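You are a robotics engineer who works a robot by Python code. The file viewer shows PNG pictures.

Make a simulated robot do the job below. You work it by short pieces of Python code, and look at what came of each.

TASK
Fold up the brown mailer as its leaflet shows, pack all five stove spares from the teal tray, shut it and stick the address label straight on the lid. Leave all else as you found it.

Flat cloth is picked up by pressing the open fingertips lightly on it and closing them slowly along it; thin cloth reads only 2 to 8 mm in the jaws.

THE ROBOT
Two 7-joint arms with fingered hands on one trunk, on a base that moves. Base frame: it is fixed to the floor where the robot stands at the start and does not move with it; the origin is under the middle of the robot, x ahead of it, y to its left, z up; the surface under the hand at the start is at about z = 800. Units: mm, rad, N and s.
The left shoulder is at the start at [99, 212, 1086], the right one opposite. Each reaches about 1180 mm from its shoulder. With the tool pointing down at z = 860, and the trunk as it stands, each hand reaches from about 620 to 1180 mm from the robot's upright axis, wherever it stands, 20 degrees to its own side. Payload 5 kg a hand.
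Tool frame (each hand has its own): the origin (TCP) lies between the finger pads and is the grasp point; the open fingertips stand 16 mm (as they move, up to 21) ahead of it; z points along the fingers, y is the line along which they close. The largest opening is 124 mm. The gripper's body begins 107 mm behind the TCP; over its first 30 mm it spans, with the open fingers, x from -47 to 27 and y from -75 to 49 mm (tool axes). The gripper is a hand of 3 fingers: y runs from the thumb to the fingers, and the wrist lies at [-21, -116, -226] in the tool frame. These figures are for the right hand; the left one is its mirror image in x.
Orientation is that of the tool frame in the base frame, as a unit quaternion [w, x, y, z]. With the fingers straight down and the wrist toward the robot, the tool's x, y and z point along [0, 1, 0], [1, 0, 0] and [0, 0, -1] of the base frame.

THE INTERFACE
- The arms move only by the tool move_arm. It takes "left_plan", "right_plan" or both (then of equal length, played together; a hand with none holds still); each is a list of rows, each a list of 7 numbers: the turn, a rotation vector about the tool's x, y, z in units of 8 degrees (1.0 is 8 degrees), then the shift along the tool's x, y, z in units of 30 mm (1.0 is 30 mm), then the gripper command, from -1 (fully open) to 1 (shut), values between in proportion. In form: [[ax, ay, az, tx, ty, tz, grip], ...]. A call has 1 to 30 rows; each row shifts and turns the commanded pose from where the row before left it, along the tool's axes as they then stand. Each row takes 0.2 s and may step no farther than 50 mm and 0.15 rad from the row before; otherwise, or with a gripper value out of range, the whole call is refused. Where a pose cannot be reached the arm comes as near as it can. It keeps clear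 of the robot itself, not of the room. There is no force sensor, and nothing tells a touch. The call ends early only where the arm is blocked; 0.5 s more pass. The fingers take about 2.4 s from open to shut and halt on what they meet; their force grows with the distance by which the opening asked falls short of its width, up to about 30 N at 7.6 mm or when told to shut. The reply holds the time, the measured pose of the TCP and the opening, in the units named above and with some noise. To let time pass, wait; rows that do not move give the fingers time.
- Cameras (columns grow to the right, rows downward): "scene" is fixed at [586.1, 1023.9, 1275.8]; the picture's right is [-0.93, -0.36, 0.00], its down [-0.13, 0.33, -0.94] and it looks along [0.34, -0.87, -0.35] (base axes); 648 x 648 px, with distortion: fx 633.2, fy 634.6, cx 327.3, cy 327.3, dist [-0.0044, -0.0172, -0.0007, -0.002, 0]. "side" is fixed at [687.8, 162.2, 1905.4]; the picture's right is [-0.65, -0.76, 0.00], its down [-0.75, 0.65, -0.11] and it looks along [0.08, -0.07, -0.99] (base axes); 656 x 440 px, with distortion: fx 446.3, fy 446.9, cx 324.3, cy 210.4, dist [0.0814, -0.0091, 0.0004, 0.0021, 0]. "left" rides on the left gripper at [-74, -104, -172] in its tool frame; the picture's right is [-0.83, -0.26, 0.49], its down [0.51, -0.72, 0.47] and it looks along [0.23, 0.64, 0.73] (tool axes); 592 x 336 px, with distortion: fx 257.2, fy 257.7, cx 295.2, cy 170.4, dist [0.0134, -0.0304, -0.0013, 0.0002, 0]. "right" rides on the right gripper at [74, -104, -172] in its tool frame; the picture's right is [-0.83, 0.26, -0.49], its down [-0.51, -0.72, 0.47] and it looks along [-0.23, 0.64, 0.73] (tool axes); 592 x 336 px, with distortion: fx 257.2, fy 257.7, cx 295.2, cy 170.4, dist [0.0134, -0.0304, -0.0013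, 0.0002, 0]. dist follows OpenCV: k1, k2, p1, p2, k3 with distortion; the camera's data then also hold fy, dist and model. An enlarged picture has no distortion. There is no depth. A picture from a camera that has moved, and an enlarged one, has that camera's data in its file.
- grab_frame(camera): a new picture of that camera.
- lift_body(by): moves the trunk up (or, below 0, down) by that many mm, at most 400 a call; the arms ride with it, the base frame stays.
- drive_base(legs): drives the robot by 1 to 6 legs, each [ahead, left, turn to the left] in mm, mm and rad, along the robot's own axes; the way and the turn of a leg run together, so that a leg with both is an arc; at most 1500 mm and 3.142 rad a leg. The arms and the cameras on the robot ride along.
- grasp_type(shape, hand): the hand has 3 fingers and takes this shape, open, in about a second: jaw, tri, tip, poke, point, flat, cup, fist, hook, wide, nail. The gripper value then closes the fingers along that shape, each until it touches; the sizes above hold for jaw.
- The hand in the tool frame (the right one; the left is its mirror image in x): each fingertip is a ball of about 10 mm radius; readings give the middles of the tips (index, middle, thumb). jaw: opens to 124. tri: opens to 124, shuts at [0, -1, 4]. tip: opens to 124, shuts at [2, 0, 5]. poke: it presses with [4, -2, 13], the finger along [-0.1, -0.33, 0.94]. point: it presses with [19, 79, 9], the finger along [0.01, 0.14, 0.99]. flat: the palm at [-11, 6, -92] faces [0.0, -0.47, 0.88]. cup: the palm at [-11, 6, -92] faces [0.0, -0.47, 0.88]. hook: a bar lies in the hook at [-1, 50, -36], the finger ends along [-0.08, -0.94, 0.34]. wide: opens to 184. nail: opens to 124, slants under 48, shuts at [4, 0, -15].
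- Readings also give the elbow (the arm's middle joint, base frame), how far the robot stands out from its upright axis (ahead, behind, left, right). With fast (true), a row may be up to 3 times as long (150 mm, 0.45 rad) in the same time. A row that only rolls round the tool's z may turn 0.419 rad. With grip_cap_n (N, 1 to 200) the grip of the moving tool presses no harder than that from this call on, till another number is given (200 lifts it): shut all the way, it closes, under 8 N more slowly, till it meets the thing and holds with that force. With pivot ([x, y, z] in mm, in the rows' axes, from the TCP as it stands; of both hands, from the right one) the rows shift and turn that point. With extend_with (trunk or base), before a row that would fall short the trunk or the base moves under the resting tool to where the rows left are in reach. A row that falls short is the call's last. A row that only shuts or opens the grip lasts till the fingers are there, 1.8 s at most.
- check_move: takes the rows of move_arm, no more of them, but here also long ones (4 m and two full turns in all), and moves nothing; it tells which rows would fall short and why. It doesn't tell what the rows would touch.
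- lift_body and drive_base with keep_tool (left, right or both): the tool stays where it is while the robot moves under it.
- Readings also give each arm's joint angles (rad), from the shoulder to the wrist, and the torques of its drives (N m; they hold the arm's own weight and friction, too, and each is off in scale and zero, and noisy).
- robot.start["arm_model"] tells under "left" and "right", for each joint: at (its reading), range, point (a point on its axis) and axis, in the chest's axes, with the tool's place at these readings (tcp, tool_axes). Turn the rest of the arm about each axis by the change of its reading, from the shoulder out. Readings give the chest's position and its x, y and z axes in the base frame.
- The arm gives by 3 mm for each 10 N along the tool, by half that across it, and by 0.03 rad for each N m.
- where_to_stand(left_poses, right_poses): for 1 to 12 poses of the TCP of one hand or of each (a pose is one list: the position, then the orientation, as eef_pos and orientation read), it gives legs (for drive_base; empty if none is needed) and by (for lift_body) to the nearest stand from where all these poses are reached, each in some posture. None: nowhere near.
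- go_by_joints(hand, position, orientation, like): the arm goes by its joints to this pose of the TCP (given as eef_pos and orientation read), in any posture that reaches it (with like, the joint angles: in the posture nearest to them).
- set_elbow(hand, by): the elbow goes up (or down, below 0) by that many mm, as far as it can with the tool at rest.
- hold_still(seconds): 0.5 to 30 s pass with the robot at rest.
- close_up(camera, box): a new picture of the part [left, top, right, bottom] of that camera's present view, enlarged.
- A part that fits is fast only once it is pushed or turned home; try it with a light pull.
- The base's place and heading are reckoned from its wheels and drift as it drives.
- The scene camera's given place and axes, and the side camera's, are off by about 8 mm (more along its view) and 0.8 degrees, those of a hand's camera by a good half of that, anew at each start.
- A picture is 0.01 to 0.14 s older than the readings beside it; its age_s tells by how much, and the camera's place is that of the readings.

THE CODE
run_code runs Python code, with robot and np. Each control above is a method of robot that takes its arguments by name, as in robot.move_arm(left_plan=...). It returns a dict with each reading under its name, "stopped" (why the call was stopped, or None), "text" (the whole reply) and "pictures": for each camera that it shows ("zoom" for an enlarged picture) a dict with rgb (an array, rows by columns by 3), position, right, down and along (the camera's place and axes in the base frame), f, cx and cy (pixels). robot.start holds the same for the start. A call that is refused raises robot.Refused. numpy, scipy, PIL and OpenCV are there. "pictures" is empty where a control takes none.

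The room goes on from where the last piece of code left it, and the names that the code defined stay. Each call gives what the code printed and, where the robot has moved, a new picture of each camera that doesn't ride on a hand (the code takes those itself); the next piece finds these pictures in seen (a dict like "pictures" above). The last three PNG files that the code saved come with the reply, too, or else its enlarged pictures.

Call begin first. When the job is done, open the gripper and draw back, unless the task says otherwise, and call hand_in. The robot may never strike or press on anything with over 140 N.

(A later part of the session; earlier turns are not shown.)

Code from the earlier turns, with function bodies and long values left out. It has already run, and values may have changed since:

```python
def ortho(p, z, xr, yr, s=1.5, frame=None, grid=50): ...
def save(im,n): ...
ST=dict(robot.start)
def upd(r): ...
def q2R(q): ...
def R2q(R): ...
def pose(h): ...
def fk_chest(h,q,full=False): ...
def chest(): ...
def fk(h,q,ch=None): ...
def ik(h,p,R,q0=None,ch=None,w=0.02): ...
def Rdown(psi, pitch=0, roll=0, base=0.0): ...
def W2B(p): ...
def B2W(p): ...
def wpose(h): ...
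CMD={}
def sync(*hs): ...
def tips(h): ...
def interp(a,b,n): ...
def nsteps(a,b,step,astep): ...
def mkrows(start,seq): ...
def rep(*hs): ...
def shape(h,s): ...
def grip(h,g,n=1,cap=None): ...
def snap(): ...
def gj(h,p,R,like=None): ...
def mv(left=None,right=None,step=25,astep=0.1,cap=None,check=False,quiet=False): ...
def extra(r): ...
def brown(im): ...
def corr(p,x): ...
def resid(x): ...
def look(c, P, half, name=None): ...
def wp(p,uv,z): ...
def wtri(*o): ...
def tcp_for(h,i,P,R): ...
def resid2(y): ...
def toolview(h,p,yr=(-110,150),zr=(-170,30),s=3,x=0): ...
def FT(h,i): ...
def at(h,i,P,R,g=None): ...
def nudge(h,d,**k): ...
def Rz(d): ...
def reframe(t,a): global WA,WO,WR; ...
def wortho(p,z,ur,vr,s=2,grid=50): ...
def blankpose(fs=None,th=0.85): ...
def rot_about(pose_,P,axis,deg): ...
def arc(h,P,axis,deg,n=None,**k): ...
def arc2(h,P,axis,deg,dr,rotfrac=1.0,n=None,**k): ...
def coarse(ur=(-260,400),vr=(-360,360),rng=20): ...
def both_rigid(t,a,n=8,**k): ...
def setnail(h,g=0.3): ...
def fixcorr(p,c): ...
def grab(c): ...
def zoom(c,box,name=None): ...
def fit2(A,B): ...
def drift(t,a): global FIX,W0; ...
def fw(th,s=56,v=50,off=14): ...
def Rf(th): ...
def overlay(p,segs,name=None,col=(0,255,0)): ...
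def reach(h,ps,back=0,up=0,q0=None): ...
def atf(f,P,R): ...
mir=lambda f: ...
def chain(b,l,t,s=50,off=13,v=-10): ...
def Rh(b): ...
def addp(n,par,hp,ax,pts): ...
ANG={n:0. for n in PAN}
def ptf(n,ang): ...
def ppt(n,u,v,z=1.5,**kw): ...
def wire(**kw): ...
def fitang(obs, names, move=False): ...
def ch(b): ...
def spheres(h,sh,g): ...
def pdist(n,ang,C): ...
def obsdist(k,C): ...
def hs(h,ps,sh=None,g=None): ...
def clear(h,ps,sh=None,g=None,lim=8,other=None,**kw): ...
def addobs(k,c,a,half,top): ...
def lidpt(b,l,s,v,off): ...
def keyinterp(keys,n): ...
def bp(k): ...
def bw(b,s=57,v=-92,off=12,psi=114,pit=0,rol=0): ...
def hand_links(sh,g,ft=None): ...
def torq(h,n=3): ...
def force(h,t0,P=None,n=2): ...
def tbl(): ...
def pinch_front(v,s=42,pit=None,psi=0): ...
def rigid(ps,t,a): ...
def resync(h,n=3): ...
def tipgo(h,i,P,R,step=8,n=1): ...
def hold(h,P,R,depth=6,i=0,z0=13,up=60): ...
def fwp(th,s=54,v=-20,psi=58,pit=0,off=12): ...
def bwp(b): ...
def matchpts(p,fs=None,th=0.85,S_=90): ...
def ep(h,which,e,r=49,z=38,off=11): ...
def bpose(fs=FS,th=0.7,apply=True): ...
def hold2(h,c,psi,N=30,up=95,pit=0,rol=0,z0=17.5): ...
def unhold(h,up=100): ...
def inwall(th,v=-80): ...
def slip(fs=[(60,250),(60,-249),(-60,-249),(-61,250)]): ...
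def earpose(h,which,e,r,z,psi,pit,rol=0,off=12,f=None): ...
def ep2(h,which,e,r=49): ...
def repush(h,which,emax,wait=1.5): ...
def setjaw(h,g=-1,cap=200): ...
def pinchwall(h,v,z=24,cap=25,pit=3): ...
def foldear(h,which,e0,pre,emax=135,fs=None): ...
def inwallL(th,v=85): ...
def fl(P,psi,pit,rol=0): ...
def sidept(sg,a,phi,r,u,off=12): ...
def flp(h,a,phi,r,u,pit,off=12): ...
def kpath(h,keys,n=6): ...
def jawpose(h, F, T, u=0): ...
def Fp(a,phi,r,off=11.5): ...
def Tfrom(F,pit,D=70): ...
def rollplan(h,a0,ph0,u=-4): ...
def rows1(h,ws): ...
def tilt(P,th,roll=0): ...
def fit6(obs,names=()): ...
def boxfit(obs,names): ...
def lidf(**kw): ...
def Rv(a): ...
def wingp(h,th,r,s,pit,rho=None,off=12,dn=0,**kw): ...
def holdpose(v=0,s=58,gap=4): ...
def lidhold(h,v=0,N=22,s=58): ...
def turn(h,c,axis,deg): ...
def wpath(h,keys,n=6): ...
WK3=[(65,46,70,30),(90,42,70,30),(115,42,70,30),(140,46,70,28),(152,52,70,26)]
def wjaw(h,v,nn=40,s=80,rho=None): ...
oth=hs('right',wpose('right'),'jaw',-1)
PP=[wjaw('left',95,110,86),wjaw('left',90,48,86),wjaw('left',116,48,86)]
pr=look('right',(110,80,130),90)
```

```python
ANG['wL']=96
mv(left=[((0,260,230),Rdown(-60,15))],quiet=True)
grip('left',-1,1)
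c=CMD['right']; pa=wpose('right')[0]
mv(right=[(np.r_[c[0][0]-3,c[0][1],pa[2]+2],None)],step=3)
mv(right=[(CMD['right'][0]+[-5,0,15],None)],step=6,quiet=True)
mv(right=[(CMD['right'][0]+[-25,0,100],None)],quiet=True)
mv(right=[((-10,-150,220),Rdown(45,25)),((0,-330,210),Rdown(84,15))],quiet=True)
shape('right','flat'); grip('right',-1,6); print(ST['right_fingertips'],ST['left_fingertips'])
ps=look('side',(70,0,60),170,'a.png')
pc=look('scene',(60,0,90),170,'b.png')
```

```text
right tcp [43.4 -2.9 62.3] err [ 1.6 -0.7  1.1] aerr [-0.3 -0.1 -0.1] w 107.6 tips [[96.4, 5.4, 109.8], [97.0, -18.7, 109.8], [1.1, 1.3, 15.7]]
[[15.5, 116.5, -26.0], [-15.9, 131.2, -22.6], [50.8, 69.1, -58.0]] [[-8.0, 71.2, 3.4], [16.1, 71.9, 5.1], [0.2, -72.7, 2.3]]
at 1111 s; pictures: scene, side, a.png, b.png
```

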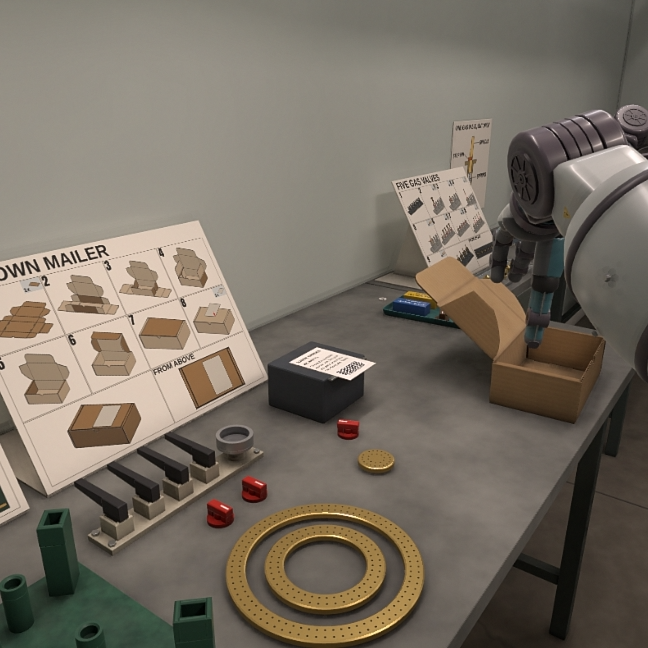

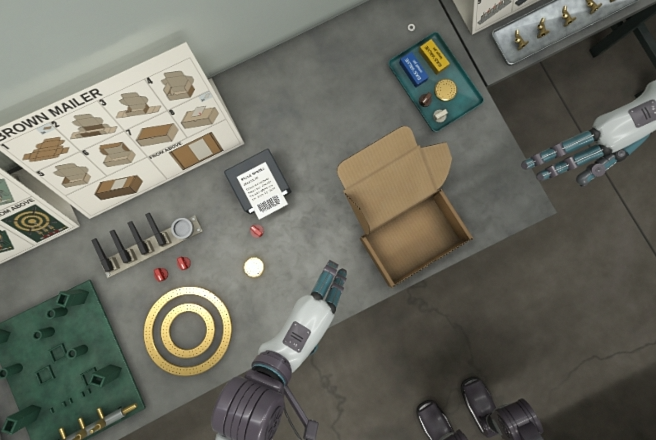

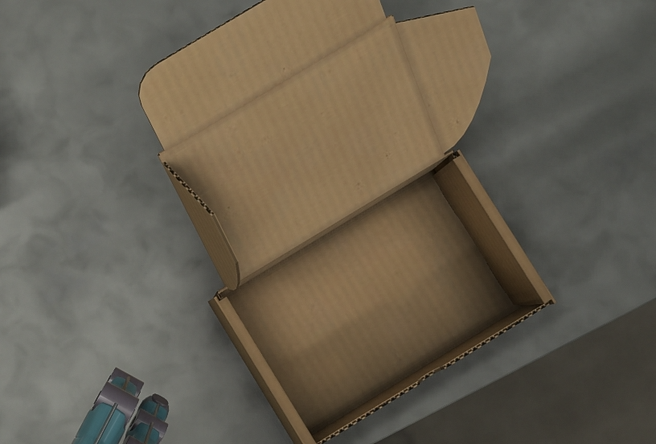

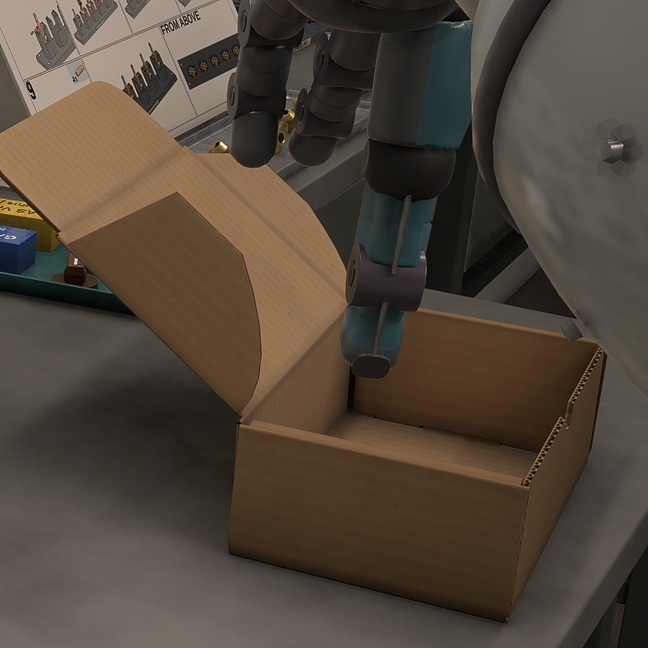

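```python
obs=[(ps,(554,302),'sR',-67,-176),(ps,(458,150),'sR',67,-176),(ps,(209,302),'sL',67,176),(ps,(158,154),'lid',264,96.5),(ps,(393,16),'lid',264,-96.5),(ps,(475,7),'wR',236,-157),(ps,(491,56),'wR',191,-157),(ps,(213,214),'wL',236,157),
(pc,(228,553),'sL',67,108),(pc,(507,620),'sL',-67,108),(pc,(528,488),'sL',-67,176),(pc,(238,424),'sL',67,176),(pc,(176,191),'wL',236,157),(pc,(242,254),'wL',191,157)]
boxfit(obs,['lid','wL'])
overlay(ps,wire(),'a.png')
def holdpose(v=0,s=58,gap=4,D=143):
    H,d,n=lidf(); F=H+s*d+(12+gap)*n+[0,v,0]
    T=np.array([F[0]-np.sqrt(D**2-(F[2]-15)**2),v,15]); R=Rdown(0,np.degrees(np.arcsin((F[2]-15)/D))); return (F-R@[0,71.5,4.4],R)
P=holdpose(-5,66,0,132); print(P[0],P[0]+P[1]@[0,-60.5,3.6],P[0]+P[1]@[0,-72.5,2.3],reach('left',[P])[0],clear('left',P,lim=15))
```

```text
{'lid': np.float64(-50.3), 'wL': np.float64(96.1)} [ 1.   0.1 -0.4] res 6.3
[67.9 -5.  65. ] [32.9 -5.  15.5] [24.4 -5.   6.9] ['0.62'] T3-floor:-7 T3-table:-4 I3-lid:1 M3-lid:1 T2-floor:14
at 1111 s; pictures: a.png
```

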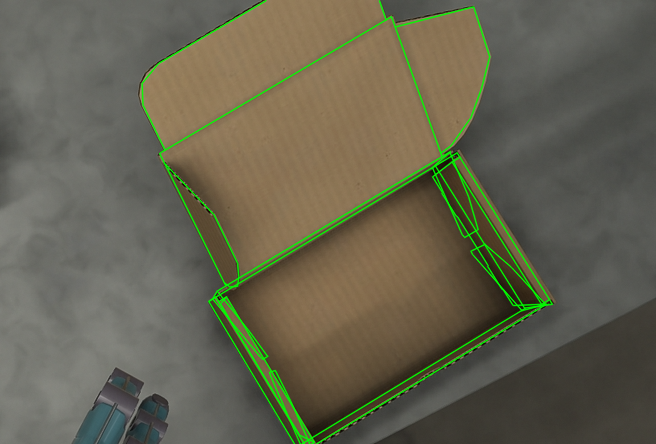

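```python
def lidhold(h,v=0,s=66,N=22):
    P=holdpose(v,s,1,132); y=P[1][:,1]; A=P[0]+12*y
    mv(**{h:(A+[-25,0,110],P[1])},quiet=True); mv(**{h:(A+[-4,0,10],P[1])},step=15,quiet=True); resync(h,2); t0=torq(h,2)
    mv(**{h:[(A+[0,0,-2],P[1]),(P[0]+[1,0,-4],P[1])]},step=3,quiet=True); dz=-4
    for i in range(4):
        Fz=force(h,t0,tips(h)[2]); print(dz,Fz,tips(h).round(1).tolist())
        if Fz[2]>N-3 or dz<-13: break
        dz-=min(5,(N-Fz[2])/2.2); mv(**{h:(P[0]+[1-dz*0.2,0,dz],P[1])},step=4,quiet=True)
    H,d,n=lidf(); print([( round((t-H)@d,1),round((t-H)@n,1)) for t in tips(h)[:2]])
    return t0
mv(left=[((0,110,220),Rdown(-30,35))],quiet=True)
t0L=lidhold('left',-5)
ps=look('side',(70,0,60),170); overlay(ps,wire(),'a.png')
pc=look('scene',(60,0,90),170); overlay(pc,wire(),'b.png')
```

```text
-4 [2.6 0.3 9.5] [[114.0, -12.8, 119.0], [115.8, 11.3, 118.5], [31.6, -7.5, 16.4]]
-9 [ 1.2 -0.1 11.3] [[115.5, -13.7, 114.7], [117.3, 10.4, 114.0], [36.5, -10.3, 15.2]]
-13.878872726485517 [-0.6 -0.7 15.9] [[114.5, -12.9, 113.5], [116.4, 11.2, 112.7], [37.6, -9.5, 14.6]]
[(np.float64(62.1), np.float64(9.1)), (np.float64(63.1), np.float64(7.4))]
at 1127 s; pictures: scene, side, a.png, b.png
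```

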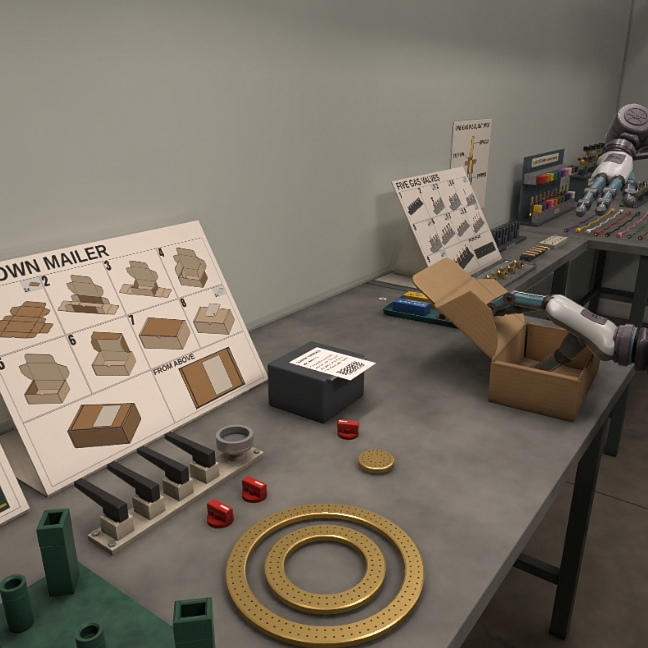

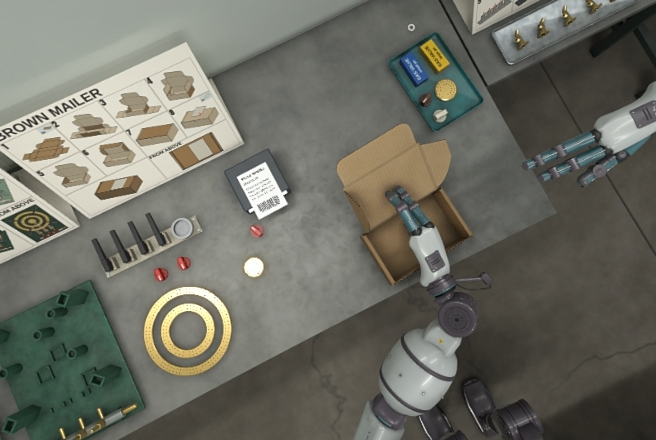

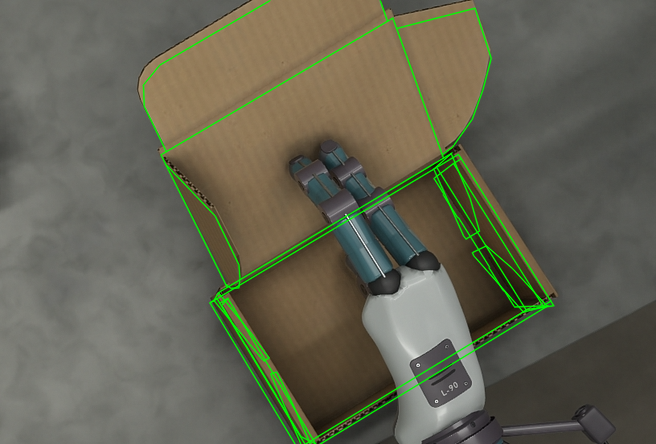

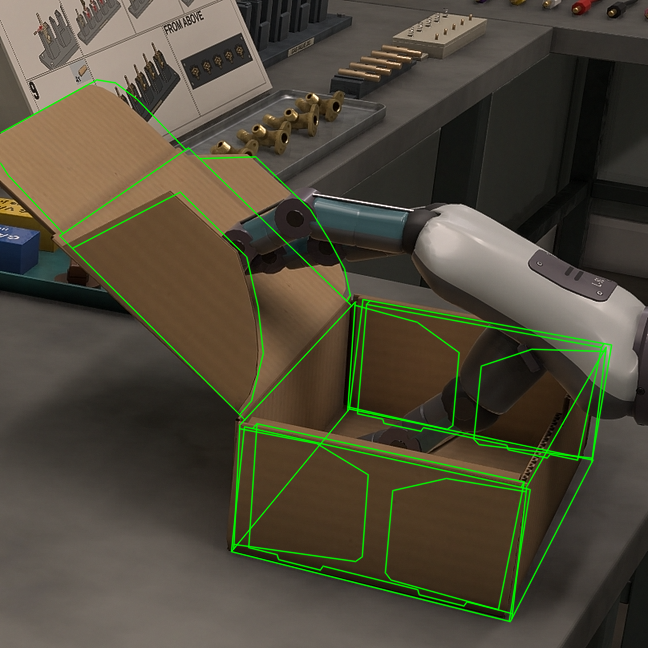

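```python
ps=look('side',(70,0,60),170,'a.png')
obs=[(ps,(558,294),'sR',-67,-176),(ps,(460,145),'sR',67,-176),(ps,(211,298),'sL',67,176),(ps,(159,150),'lid',264,96.5),(ps,(392,10),'lid',264,-96.5),(ps,(473,1),'wR',236,-157),
(pc,(227,549),'sL',67,108),(pc,(506,615),'sL',-67,108),(pc,(523,484),'sL',-67,176),(pc,(234,419),'sL',67,176),(pc,(170,191),'wL',236,157)]
boxfit(obs,['lid'])
H,d,n=lidf(); print([( round((t-H)@d,1),round((t-H)@n,1)) for t in tips('left')[:2]],tips('left'))
overlay(ps,wire(),'b.png')
grip('right',-1,2); print(ST['right_fingertips'])
oth=hs('left',wpose('left'),'jaw',-1)
WK=[(0,90,76,28,None,20),(0,47,76,28,None,18),(15,46,76,28),(45,45,76,28),(70,44,74,28),(90,42,72,28),(115,42,70,28),(140,48,70,28)]
for k in WK:
    p=wingp('right',*k); print(k,p[0]+p[1]@FT('right',1),clear('right',p,other=oth,lim=25,wR=k[0]))
print(reach('right',[wingp('right',*k) for k in WK])[0])
```

```text
{'lid': np.float64(-50.9)} [ 4.2 -3.1  0.5] res 6.2
[(np.float64(58.5), np.float64(12.4)), (np.float64(59.7), np.float64(10.6))] [[110.2 -10.7 113.5]
 [112.3  13.4 112.7]
 [ 33.3  -6.7  14.6]]
[[16.4, 118.8, -30.8], [-15.9, 131.2, -22.6], [50.8, 69.1, -58.0]]
(0, 90, 76, 28, None, 20) [ 143.5 -185.5   97.7] 
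(0, 47, 76, 28, None, 18) [ 142.3 -142.5   99.3] M2-wR:0 M3-wR:3 I3-wR:6 I2-wR:13
(15, 46, 76, 28) [ 131.5 -143.   114.1] M2-wR:-1 M3-wR:0 I3-wR:2 I2-wR:13
(45, 45, 76, 28) [ 117.9 -135.8  132.6] M3-wR:1 I3-wR:7 M2-wR:8 I2-wR:20
(70, 44, 74, 28) [ 108.  -121.8  142.7] M3-wR:1 I3-wR:9 M2-wR:15
(90, 42, 72, 28) [ 103.6 -107.5  145.3] M3-wR:1 I3-wR:11 M2-wR:19
(115, 42, 70, 28) [101.3 -88.6 145.1] M3-wR:1 I3-wR:11 M2-wR:20
(140, 48, 70, 28) [103.2 -66.4 142.6] M3-wR:1 I3-wR:9 M2-wR:17 I2-wR:23 M3-other:24
['0.52', '0.57', '0.58', '0.60', '0.62', '0.64', '0.66', '0.69']
at 1131 s; pictures: scene, side, a.png, b.png
```

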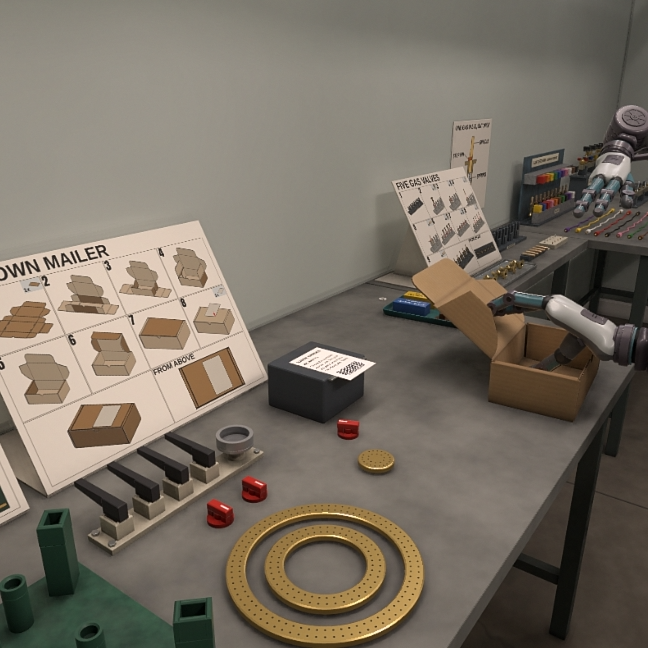

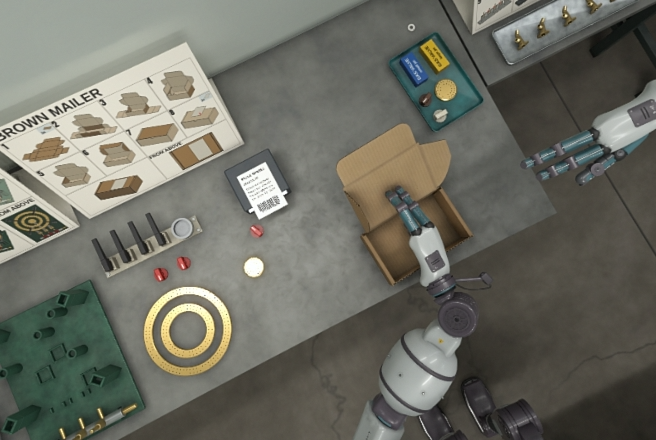

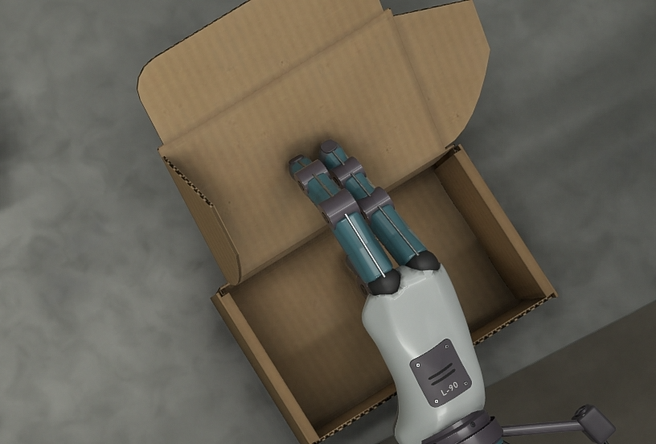

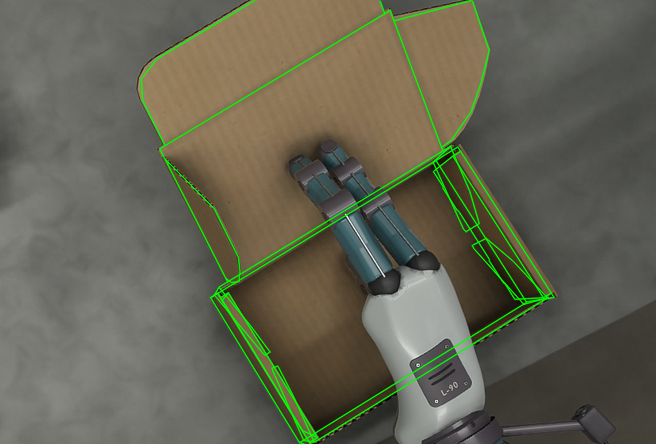

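```python
p0=wingp('right',*WK[0])
mv(right=[(p0[0]+[0,-40,60],p0[1]),p0],quiet=True); resync('right',2)
mv(right=[wingp('right',*WK[1])],step=10)
WK2=[(0,47,76,28),(15,46,76,28),(45,45,76,28),(70,44,74,28),(90,42,72,28),(115,42,70,28),(142,48,70,28)]
mv(right=wpath('right',WK2[:5]))
ps=look('side',(70,-30,60),150); overlay(ps,wire(wR=90),'a.png')
rep('left')
```

```text
right tcp [ 159.3 -247.7   15.6] err [-0.9 -2.2  0.3] aerr [-0.1  0.   0.4] w 119.0 tips [[111.0, -156.3, 83.8], [140.7, -144.8, 99.5], [76.3, -209.4, 64.2]]
right tcp [ 120.3 -213.8   62.1] err [-1.2 -3.3  0.7] aerr [0.2 0.2 0.4] w 119.0 tips [[72.2, -122.6, 130.8], [93.5, -112.3, 156.7], [37.5, -175.6, 111.1]]
left tcp [63.8 -2.9 58.7] err [-3.5 -0.4  7.2] aerr [-0.3  0.5 -0.3] w 106.8 tips [[110.8, -11.2, 112.3], [112.7, 11.7, 111.9], [35.3, -8.0, 13.4]]
at 1142 s; pictures: scene, side, a.png
```

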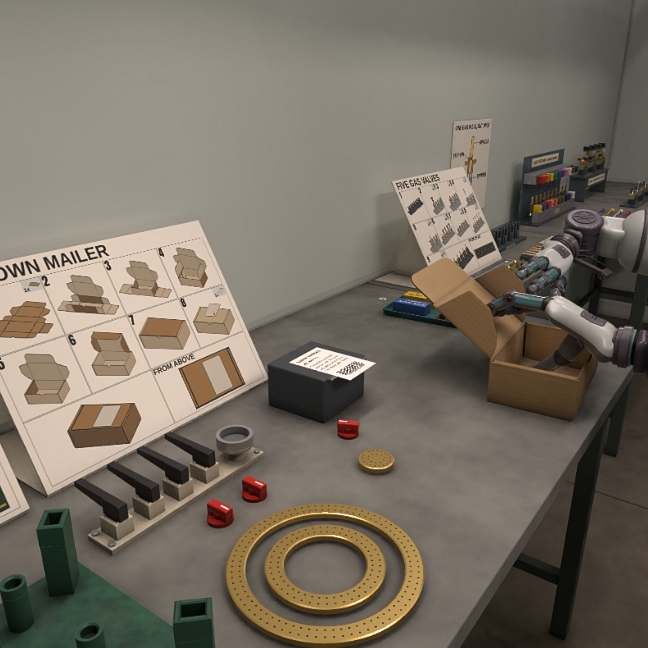

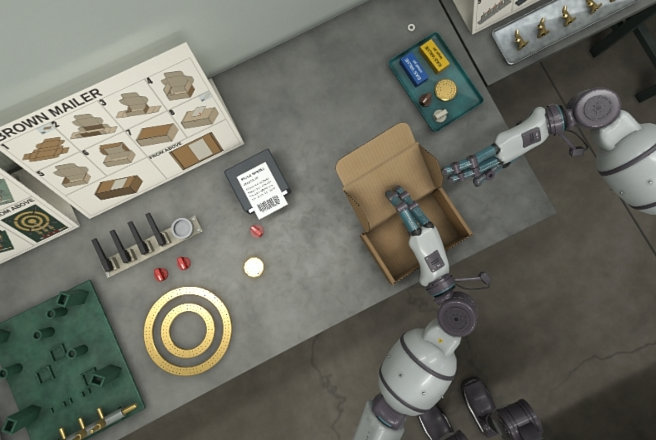

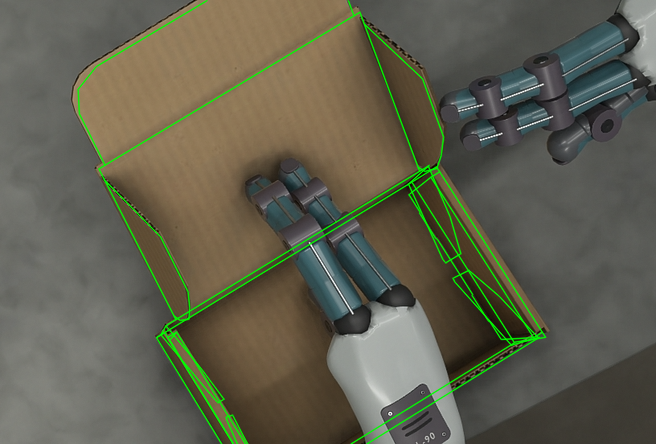

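```python
print(ST['right_fingertips'])
mv(right=[wingp('right',88,44,72,28)],step=4)
print(ST['right_fingertips'])
mv(right=wpath('right',[(88,44,72,28),(115,42,70,28)]))
print(ST['right_fingertips'])
mv(right=wpath('right',[(115,42,70,28),(142,47,70,28)]))
print(ST['right_fingertips'])
grip('right',-1,10)
ps1=look('side',(70,-30,60),150); overlay(ps1,wire(wR=135),'a.png')
pl=look('left',(110,-80,130),90); overlay(pl,wire(wR=135),'b.png')
```

```text
[[16.4, 118.8, -30.8], [-13.8, 136.2, -34.8], [50.8, 69.1, -58.0]]
right tcp [ 127.4 -212.7   54.2] err [-1.7 -1.8  1.8] aerr [1.1 0.  0.3] w 119.0 tips [[79.2, -122.6, 124.2], [107.2, -111.6, 140.3], [44.5, -175.2, 103.6]]
[[16.4, 118.8, -30.8], [-14.5, 131.4, -23.7], [50.8, 69.1, -58.0]]
right tcp [ 119.9 -193.3   61.1] err [-1.  -1.8  0.2] aerr [ 0.2 -0.1  0.5] w 119.0 tips [[71.2, -102.3, 129.5], [100.7, -91.3, 143.9], [36.8, -155.3, 109.7]]
[[16.4, 118.8, -30.8], [-15.1, 130.1, -21.9], [50.8, 69.1, -58.0]]
right tcp [ 120.8 -169.2   59.8] err [-1.4 -0.9  1.1] aerr [ 0.4 -0.1  0.5] w 119.0 tips [[72.2, -78.4, 128.7], [101.5, -67.5, 146.7], [37.7, -131.3, 108.6]]
[[16.4, 118.8, -30.8], [-16.7, 131.8, -24.7], [50.8, 69.1, -58.0]]
at 1150 s; pictures: scene, side, a.png, b.png
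```

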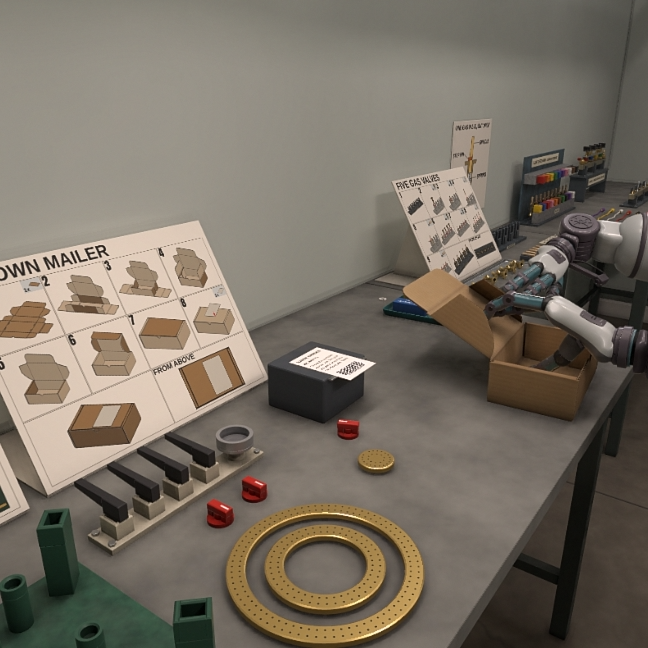

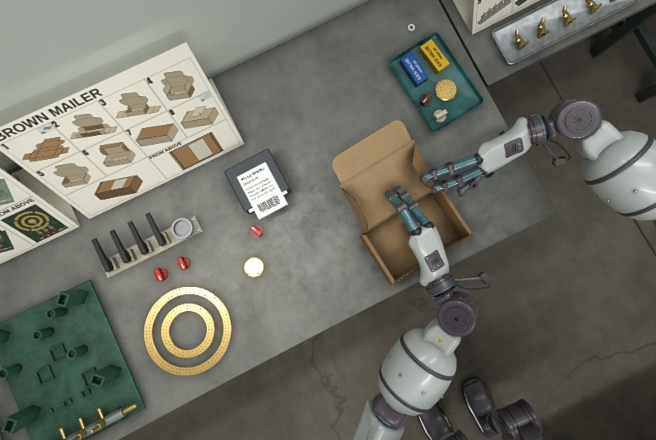

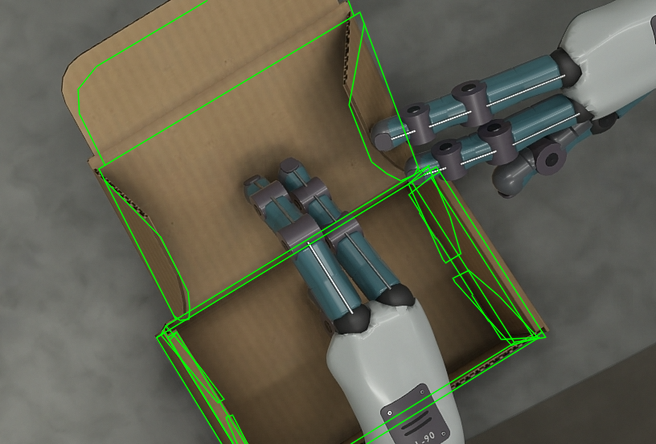

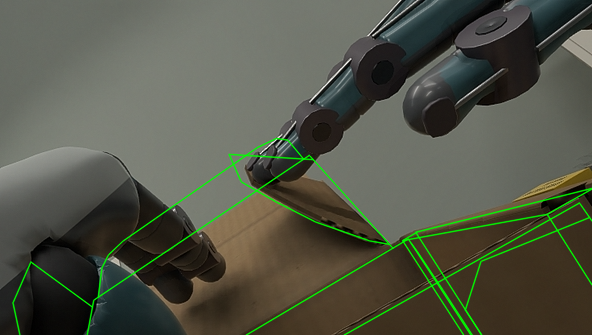

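```python
lid0=ANG['lid']; ANG['wR']=125
fitang([(ps1,(88,159),'lid',264,96.5),(ps1,(146,218),'wL',236,157),(ps1,(345,88),'wR',236,-157),(pl,(327,181),'wR',255,-96.5)],['lid','wR'])
overlay(ps1,wire(),'a.png'); overlay(pl,wire(),'b.png')
H,d,n=lidf(); t=tips('right')[1]; print((t-H)@d,t[1],(t-H)@n)
```

```text
{'lid': np.float64(-59.3), 'wR': np.float64(128.3)} [] res 2.4
62.037680314909466 -66.50485548394074 52.91836560884224
at 1150 s; pictures: a.png, b.png
```

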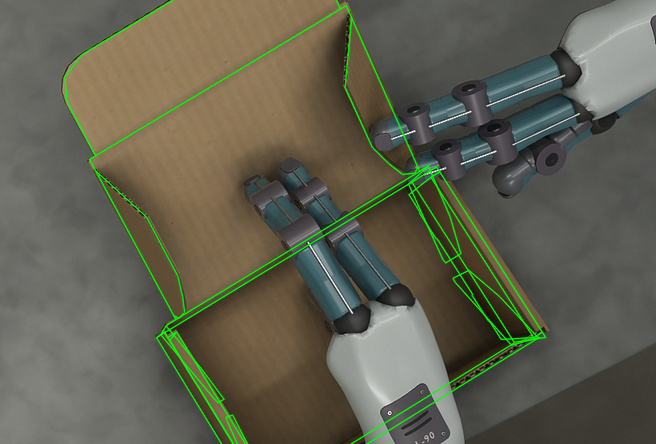

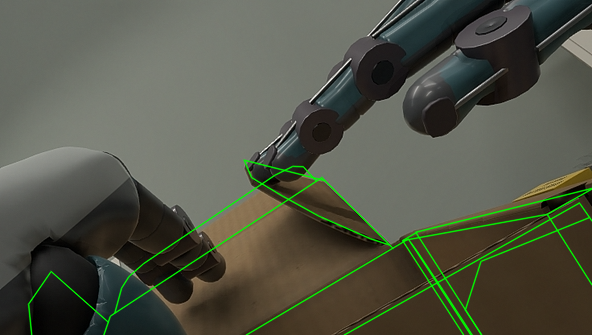

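```python
ANG['lid']=lid0
mv(right=wpath('right',[(142,47,70,28),(115,42,70,28),(90,42,72,28),(65,44,74,28)],4))
nudge('right',(0,-30,0))
ps=look('side',(70,-30,60),150,'a.png')
pl=look('left',(110,-80,130),90,'b.png')
```

```text
right tcp [ 128.9 -228.7   57. ] err [ 0.3 -0.6  0.4] aerr [ 0.1 -0.1  0.4] w 119.0 tips [[80.4, -137.5, 125.3], [108.4, -126.7, 141.9], [45.8, -190.5, 105.6]]
right tcp [ 127.2 -259.8   58.1] err [-1.4 -1.7  1.5] aerr [0.2 0.  0.5] w 119.0 tips [[78.8, -168.8, 126.7], [106.8, -157.9, 143.2], [44.2, -221.7, 106.9]]
at 1158 s; pictures: scene, side, a.png, b.png
```

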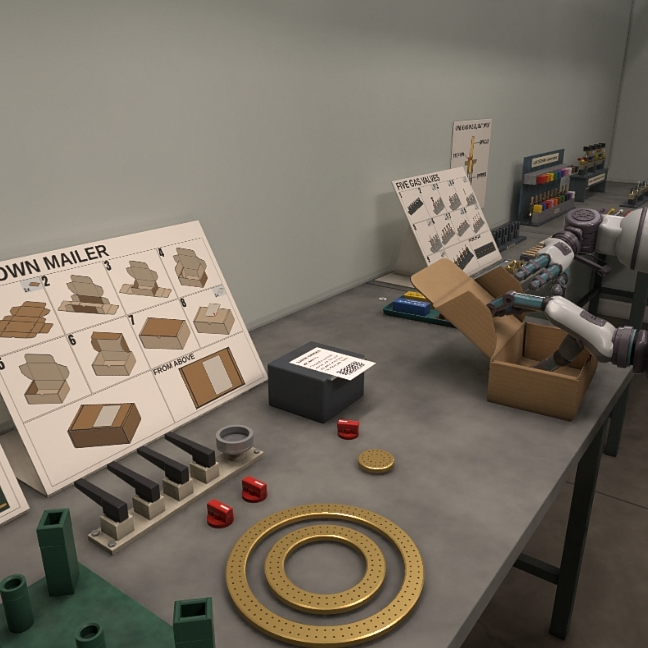

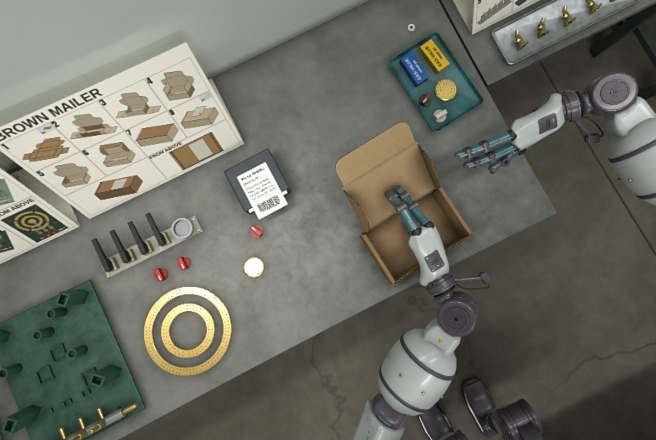

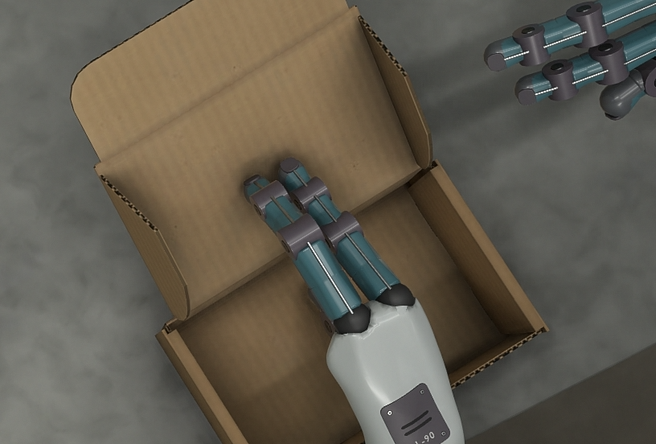

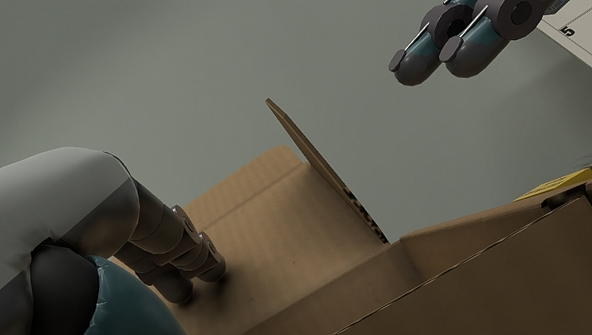

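```python
ANG['wR']=95
fitang([(ps,(95,167),'lid',264,96.5),(ps,(157,230),'wL',236,157),(ps,(405,76),'wR',236,-157),(pl,(268,99),'wR',236,-157)],['lid','wR'])
overlay(ps,wire(),'a.png'); overlay(pl,wire(),'b.png')
FI=np.array([16.4,118.8,-30.8])
def tuckp(th,r,v,pit,rho,off=12,psi=90):
    P=ppt('tuck',264+r,v,1.5-off,tuck=th); return atf(FI,P,Rv(rho)@Rdown(psi,pit))
oth=hs('left',wpose('left'),'jaw',-1)
TK=[(0,42,-125,34,20,20),(0,42,-62,34,20,18),(15,42,-62,34,20,12),(45,42,-62,34,20,12),(75,42,-62,34,20,12),(100,42,-62,34,20,12)]
for k in TK:
    p=tuckp(*k); print(k,p[0]+p[1]@FI,clear('right',p,other=oth,lim=20,tuck=k[0]))
print(reach('right',[tuckp(*k) for k in TK])[0])
print(clear('left',wpose('left'),lim=25,tuck=105))
```

```text
{'lid': np.float64(-53.7), 'wR': np.float64(96.9)} [] res 2.2
(0, 42, -125, 34, 20, 20) [ 224.5 -125.   146.7] 
(0, 42, -62, 34, 20, 18) [223.4 -62.  148.4] I2-tuck:5 I3-tuck:9 M2-tuck:11 I1-tuck:13 M3-tuck:14 T3-lid:16 M1-tuck:17 T3-tuck:19 T3-wR:19
(15, 42, -62, 34, 20, 12) [215.3 -62.  163.7] I2-tuck:0 I3-tuck:3 I1-tuck:10 T3-lid:12 M2-tuck:13 M3-tuck:15 T3-tuck:15 T3-wR:16 M1-tuck:18
(45, 42, -62, 34, 20, 12) [198.6 -62.  179. ] I2-tuck:0 I3-tuck:3 I1-tuck:11 T3-wR:18 T3-tuck:19
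(75, 42, -62, 34, 20, 12) [176.5 -62.  183.9] I2-tuck:0 I3-tuck:1 I1-tuck:12 T3-wR:15
(100, 42, -62, 34, 20, 12) [158.2 -62.  179. ] I2-tuck:0 I3-tuck:0 I1-tuck:12 T3-wR:15 I2-wR:16
['X80', 'X61', 'X49', 'X29', 'X4', '0.44']
T3-table:-11 T3-floor:-10 M3-lid:1 I3-lid:2 T2-floor:7 T2-table:10 palm-front:14 M2-lid:17 I2-lid:19
at 1158 s; pictures: a.png, b.png
```

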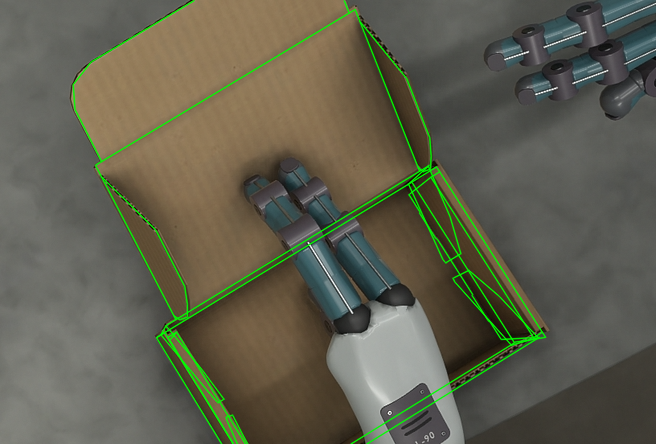

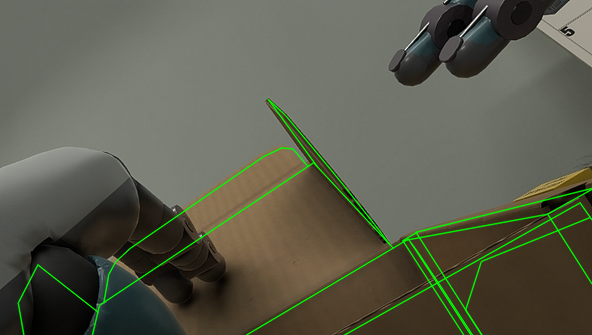

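```python
for psi,pit,rho in((75,34,20),(70,30,20),(65,30,20),(70,30,30),(75,28,35),(80,24,35)):
    TK=[(0,46,-125,pit,rho,22,psi),(0,46,-70,pit,rho,22,psi),(15,46,-70,pit,rho,14,psi),(45,44,-72,pit,rho,15,psi),(75,42,-74,pit,rho,16,psi),(100,42,-74,pit,rho,16,psi)]
    print(psi,pit,rho,reach('right',[tuckp(*k) for k in TK])[0])
    for k in TK[1:]:
        p=tuckp(*k); print('   ',k[0],clear('right',p,other=oth,lim=12,tuck=k[0]))
```

```text
75 34 20 ['X17', '0.28', '0.49', '0.63', '0.65', '0.67']
    0 I2-tuck:8
    15 I2-tuck:0 I3-tuck:3 T3-lid:8 T3-wR:9
    45 I2-tuck:-1 I3-tuck:3
    75 I2-tuck:-1 I3-tuck:3
    100 I2-tuck:-1 I3-tuck:2
70 30 20 ['0.55', '0.69', '0.72', '0.75', '0.76', '0.77']
    0 I2-tuck:6 T3-lid:7 T3-wR:7 I3-tuck:11 T3-tuck:12
    15 I2-tuck:-3 I3-tuck:2 T3-lid:5 T3-wR:5 T3-tuck:10
    45 I2-tuck:-3 I3-tuck:2 T3-wR:9
    75 I2-tuck:-2 I3-tuck:2 T3-wR:12
    100 I2-tuck:-2 I3-tuck:2
65 30 20 ['0.74', '0.71', '0.72', '0.76', '0.79', '0.81']
    0 T3-lid:3 T3-wR:3 I2-tuck:5 T3-tuck:9 I3-tuck:11
    15 I2-tuck:-5 T3-wR:-1 I3-tuck:2 T3-lid:2 T3-tuck:7 I1-tuck:12
    45 I2-tuck:-5 I3-tuck:1 T3-wR:4
    75 I2-tuck:-4 I3-tuck:1 T3-wR:7
    100 I2-tuck:-3 I3-tuck:1 T3-wR:8 I2-wR:11
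70 30 30 ['0.54', '0.66', '0.68', '0.71', '0.74', '0.77']
    0 I2-tuck:7 I3-tuck:12
    15 I2-tuck:-2 I3-tuck:3 T3-wR:3 T3-lid:4 T3-tuck:9 M2-tuck:12
    45 I2-tuck:-3 I3-tuck:2 T3-wR:7
    75 I2-tuck:-2 I3-tuck:2 T3-wR:11
    100 I2-tuck:-2 I3-tuck:2 T3-wR:11
75 28 35 ['0.41', '0.59', '0.68', '0.72', '0.74', '0.75']
    0 I2-tuck:7 I3-tuck:11 M2-tuck:11
    15 I2-tuck:-2 I3-tuck:3 T3-lid:8 T3-wR:9 M2-tuck:11
    45 I2-tuck:-1 I3-tuck:3 T3-wR:12
    75 I2-tuck:-1 I3-tuck:3
    100 I2-tuck:0 I3-tuck:3
80 24 35 ['0.38', '0.57', '0.67', '0.71', '0.73', '0.74']
    0 I2-tuck:5 I3-tuck:10 M2-tuck:11
    15 I2-tuck:-2 I3-tuck:2 M2-tuck:11
    45 I2-tuck:-1 I3-tuck:3
    75 I2-tuck:1 I3-tuck:4
    100 I2-tuck:2 I3-tuck:4
at 1158 s; pictures: none, as the robot has not moved
```

```python
psi,pit,rho=80,24,35
def tk(th,r=44,v=-68,off=15): return tuckp(th,r,v,pit,rho,off,psi)
p0=tuckp(0,46,-130,pit,rho,24,psi)
for p in [p0,tk(0,46,off=24),tk(15),tk(45),tk(100)]: print(p[0]+p[1]@FI,reach('right',[p])[0],clear('right',p,lim=10))
nudge('right',(10,-20,0),quiet=True)
mv(right=[p0]); resync('right',2)
mv(right=[tk(0,46,off=24)],step=10)
ANG['lid']=-51
mv(right=[tk(t) for t in (-5,0,6,12,18,24,30,36,45)],step=4)
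ps=look('side',(100,-10,100),170); overlay(ps,wire(tuck=45),'a.png')
pc=look('scene',(80,0,100),170); overlay(pc,wire(tuck=45),'b.png')
rep('left'); print(ST['right_fingertips'])
```

```text
[ 230.  -130.   145.6] ['0.32'] 
[230.  -68.  145.6] ['0.56'] I2-tuck:8
[218.8 -68.  163.2] ['0.68'] I2-tuck:-11 I3-tuck:-7 M2-tuck:5 M3-tuck:6
[201.9 -68.  180.4] ['0.75'] I3-tuck:5 I2-tuck:9 M3-tuck:10
[159.  -68.  182.5] ['0.79'] 
right tcp [ 273.4 -228.3   83.1] err [-0.1 -0.9  0.4] aerr [0.2 0.3 0.3] w 119.0 tips [[229.8, -131.3, 146.5], [257.6, -122.9, 164.7], [191.5, -181.1, 125.3]]
right tcp [ 273.3 -164.7   81.8] err [-0.1  0.6 -0.9] aerr [-0.1 -0.   0. ] w 119.0 tips [[229.8, -67.3, 144.6], [257.6, -58.9, 162.9], [191.4, -116.9, 123.4]]
right tcp [ 240.6 -164.9  120.9] err [ 0.7  0.5 -2.7] aerr [-0.1  0.4 -0.9] w 0.0 tips [[201.2, -67.5, 182.6], [227.1, -58.9, 202.2], [159.8, -115.9, 163.1]]
left tcp [64.6 -3.6 63.2] err [-2.7 -1.1 11.7] aerr [ 0.  -2.6  0.1] w 107.9 tips [[108.6, -11.9, 119.2], [111.0, 11.8, 120.3], [35.0, -8.5, 15.6]]
[[15.4, 117.4, -28.8], [-14.9, 131.2, -24.3], [50.8, 69.1, -58.0]]
at 1171 s; pictures: scene, side, a.png, b.png
```

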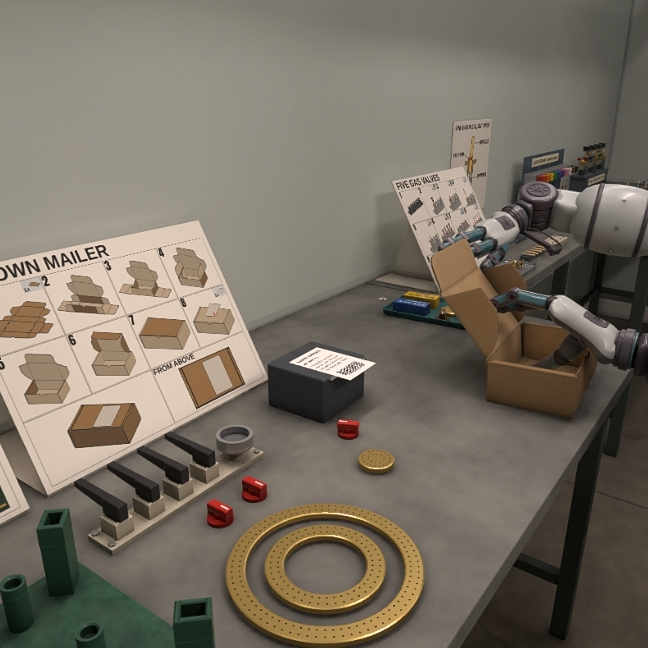

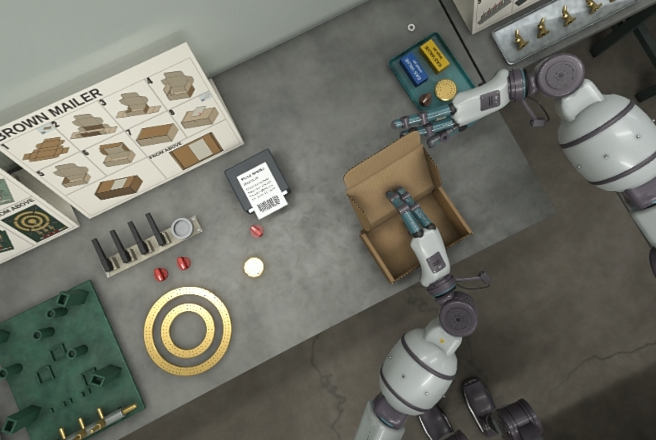

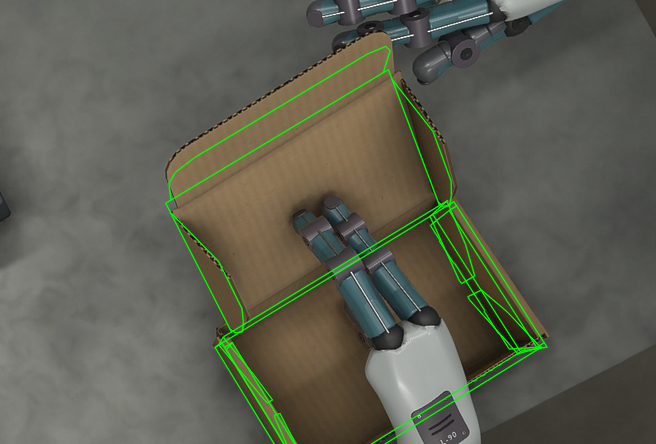

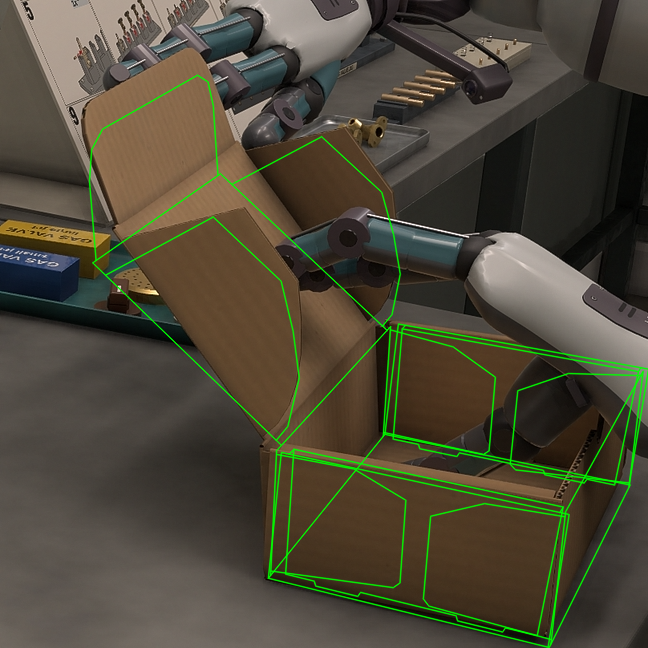

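```python
print(force('left',t0L,tips('left')[2]),ST['left_fingertips'])
nudge('left',(1,0,-4),step=2)
print(force('left',t0L,tips('left')[2]),ST['left_fingertips'])
ps=look('side',(100,-10,100),170,'a.png')
pc=look('scene',(80,0,100),170,'b.png')
```

```text
[-1.9  1.1 23.1] [[-8.0, 71.2, 3.4], [16.7, 72.4, 4.7], [-3.7, -55.7, 4.6]]
left tcp [64.7 -3.4 62.9] err [-3.6 -0.9 15.4] aerr [ 0.  -2.4  0. ] w 107.3 tips [[108.9, -11.7, 118.8], [109.4, 11.8, 118.2], [36.0, -6.8, 14.9]]
[-2.1  0.4 25.3] [[-8.0, 71.2, 3.4], [15.8, 70.5, 5.0], [-4.3, -55.0, 4.3]]
at 1176 s; pictures: scene, side, a.png, b.png
```

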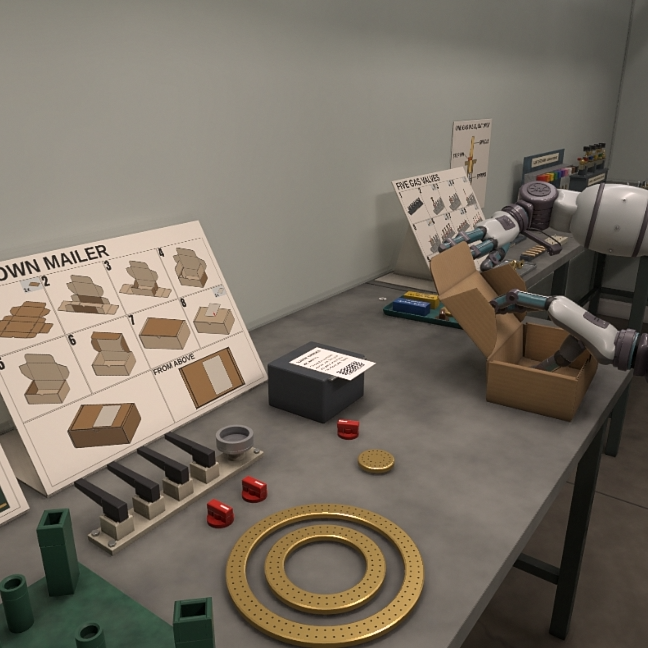

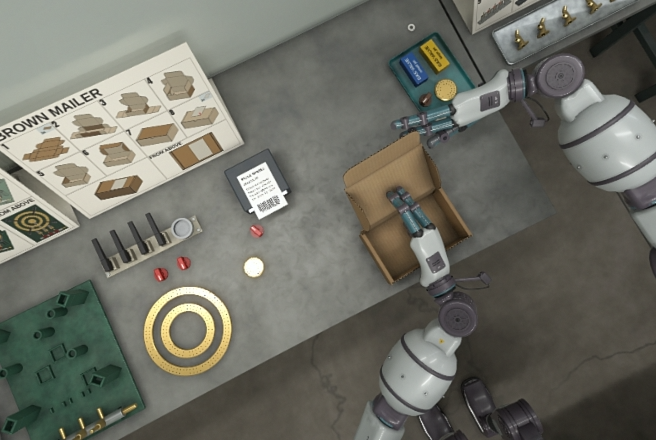

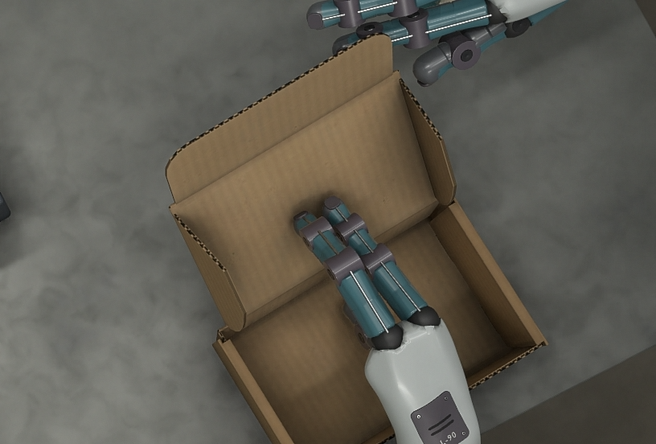

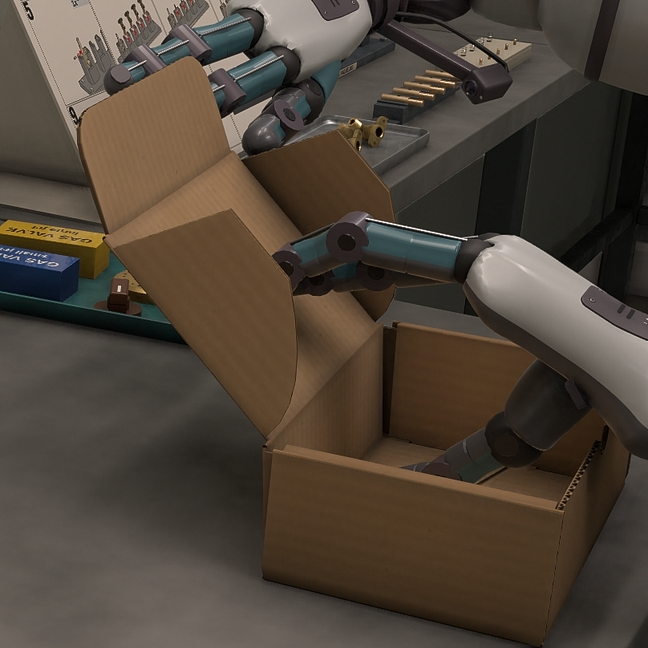

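```python
ANG['tuck']=30
obs=[(ps,(548,344),'sR',-67,-176),(ps,(455,202),'sR',67,-176),(ps,(211,345),'sL',67,176),(ps,(169,208),'lid',264,96.5),(ps,(398,71),'lid',264,-96.5),(ps,(225,270),'wL',236,157),(ps,(441,140),'wR',236,-157),(ps,(179,151),'tuck',327,70),(ps,(352,47),'tuck',327,-70),
(pc,(263,577),'sL',67,108),(pc,(541,644),'sL',-67,108),(pc,(563,513),'sL',-67,176),(pc,(232,208),'wL',236,157),(pc,(105,241),'lid',264,96.5),(pc,(337,130),'wR',236,-157),(pc,(266,440),'back',134.5,96.5),(pc,(88,104),'tuck',327,70)]
boxfit(obs,['lid','tuck','back'])
overlay(ps,wire(),'a.png'); overlay(pc,wire(),'b.png')
print(tips('right')[0],tk(ANG['tuck'])[0]+tk(0)[1]@FI)
```

```text
{'lid': np.float64(-38.6), 'tuck': np.float64(23.8), 'back': np.float64(83.3)} [2.5 1.8 0.3] res 7.9
[198.6 -68.6 181.9] [196.9 -68.  195.1]
at 1176 s; pictures: a.png, b.png
```

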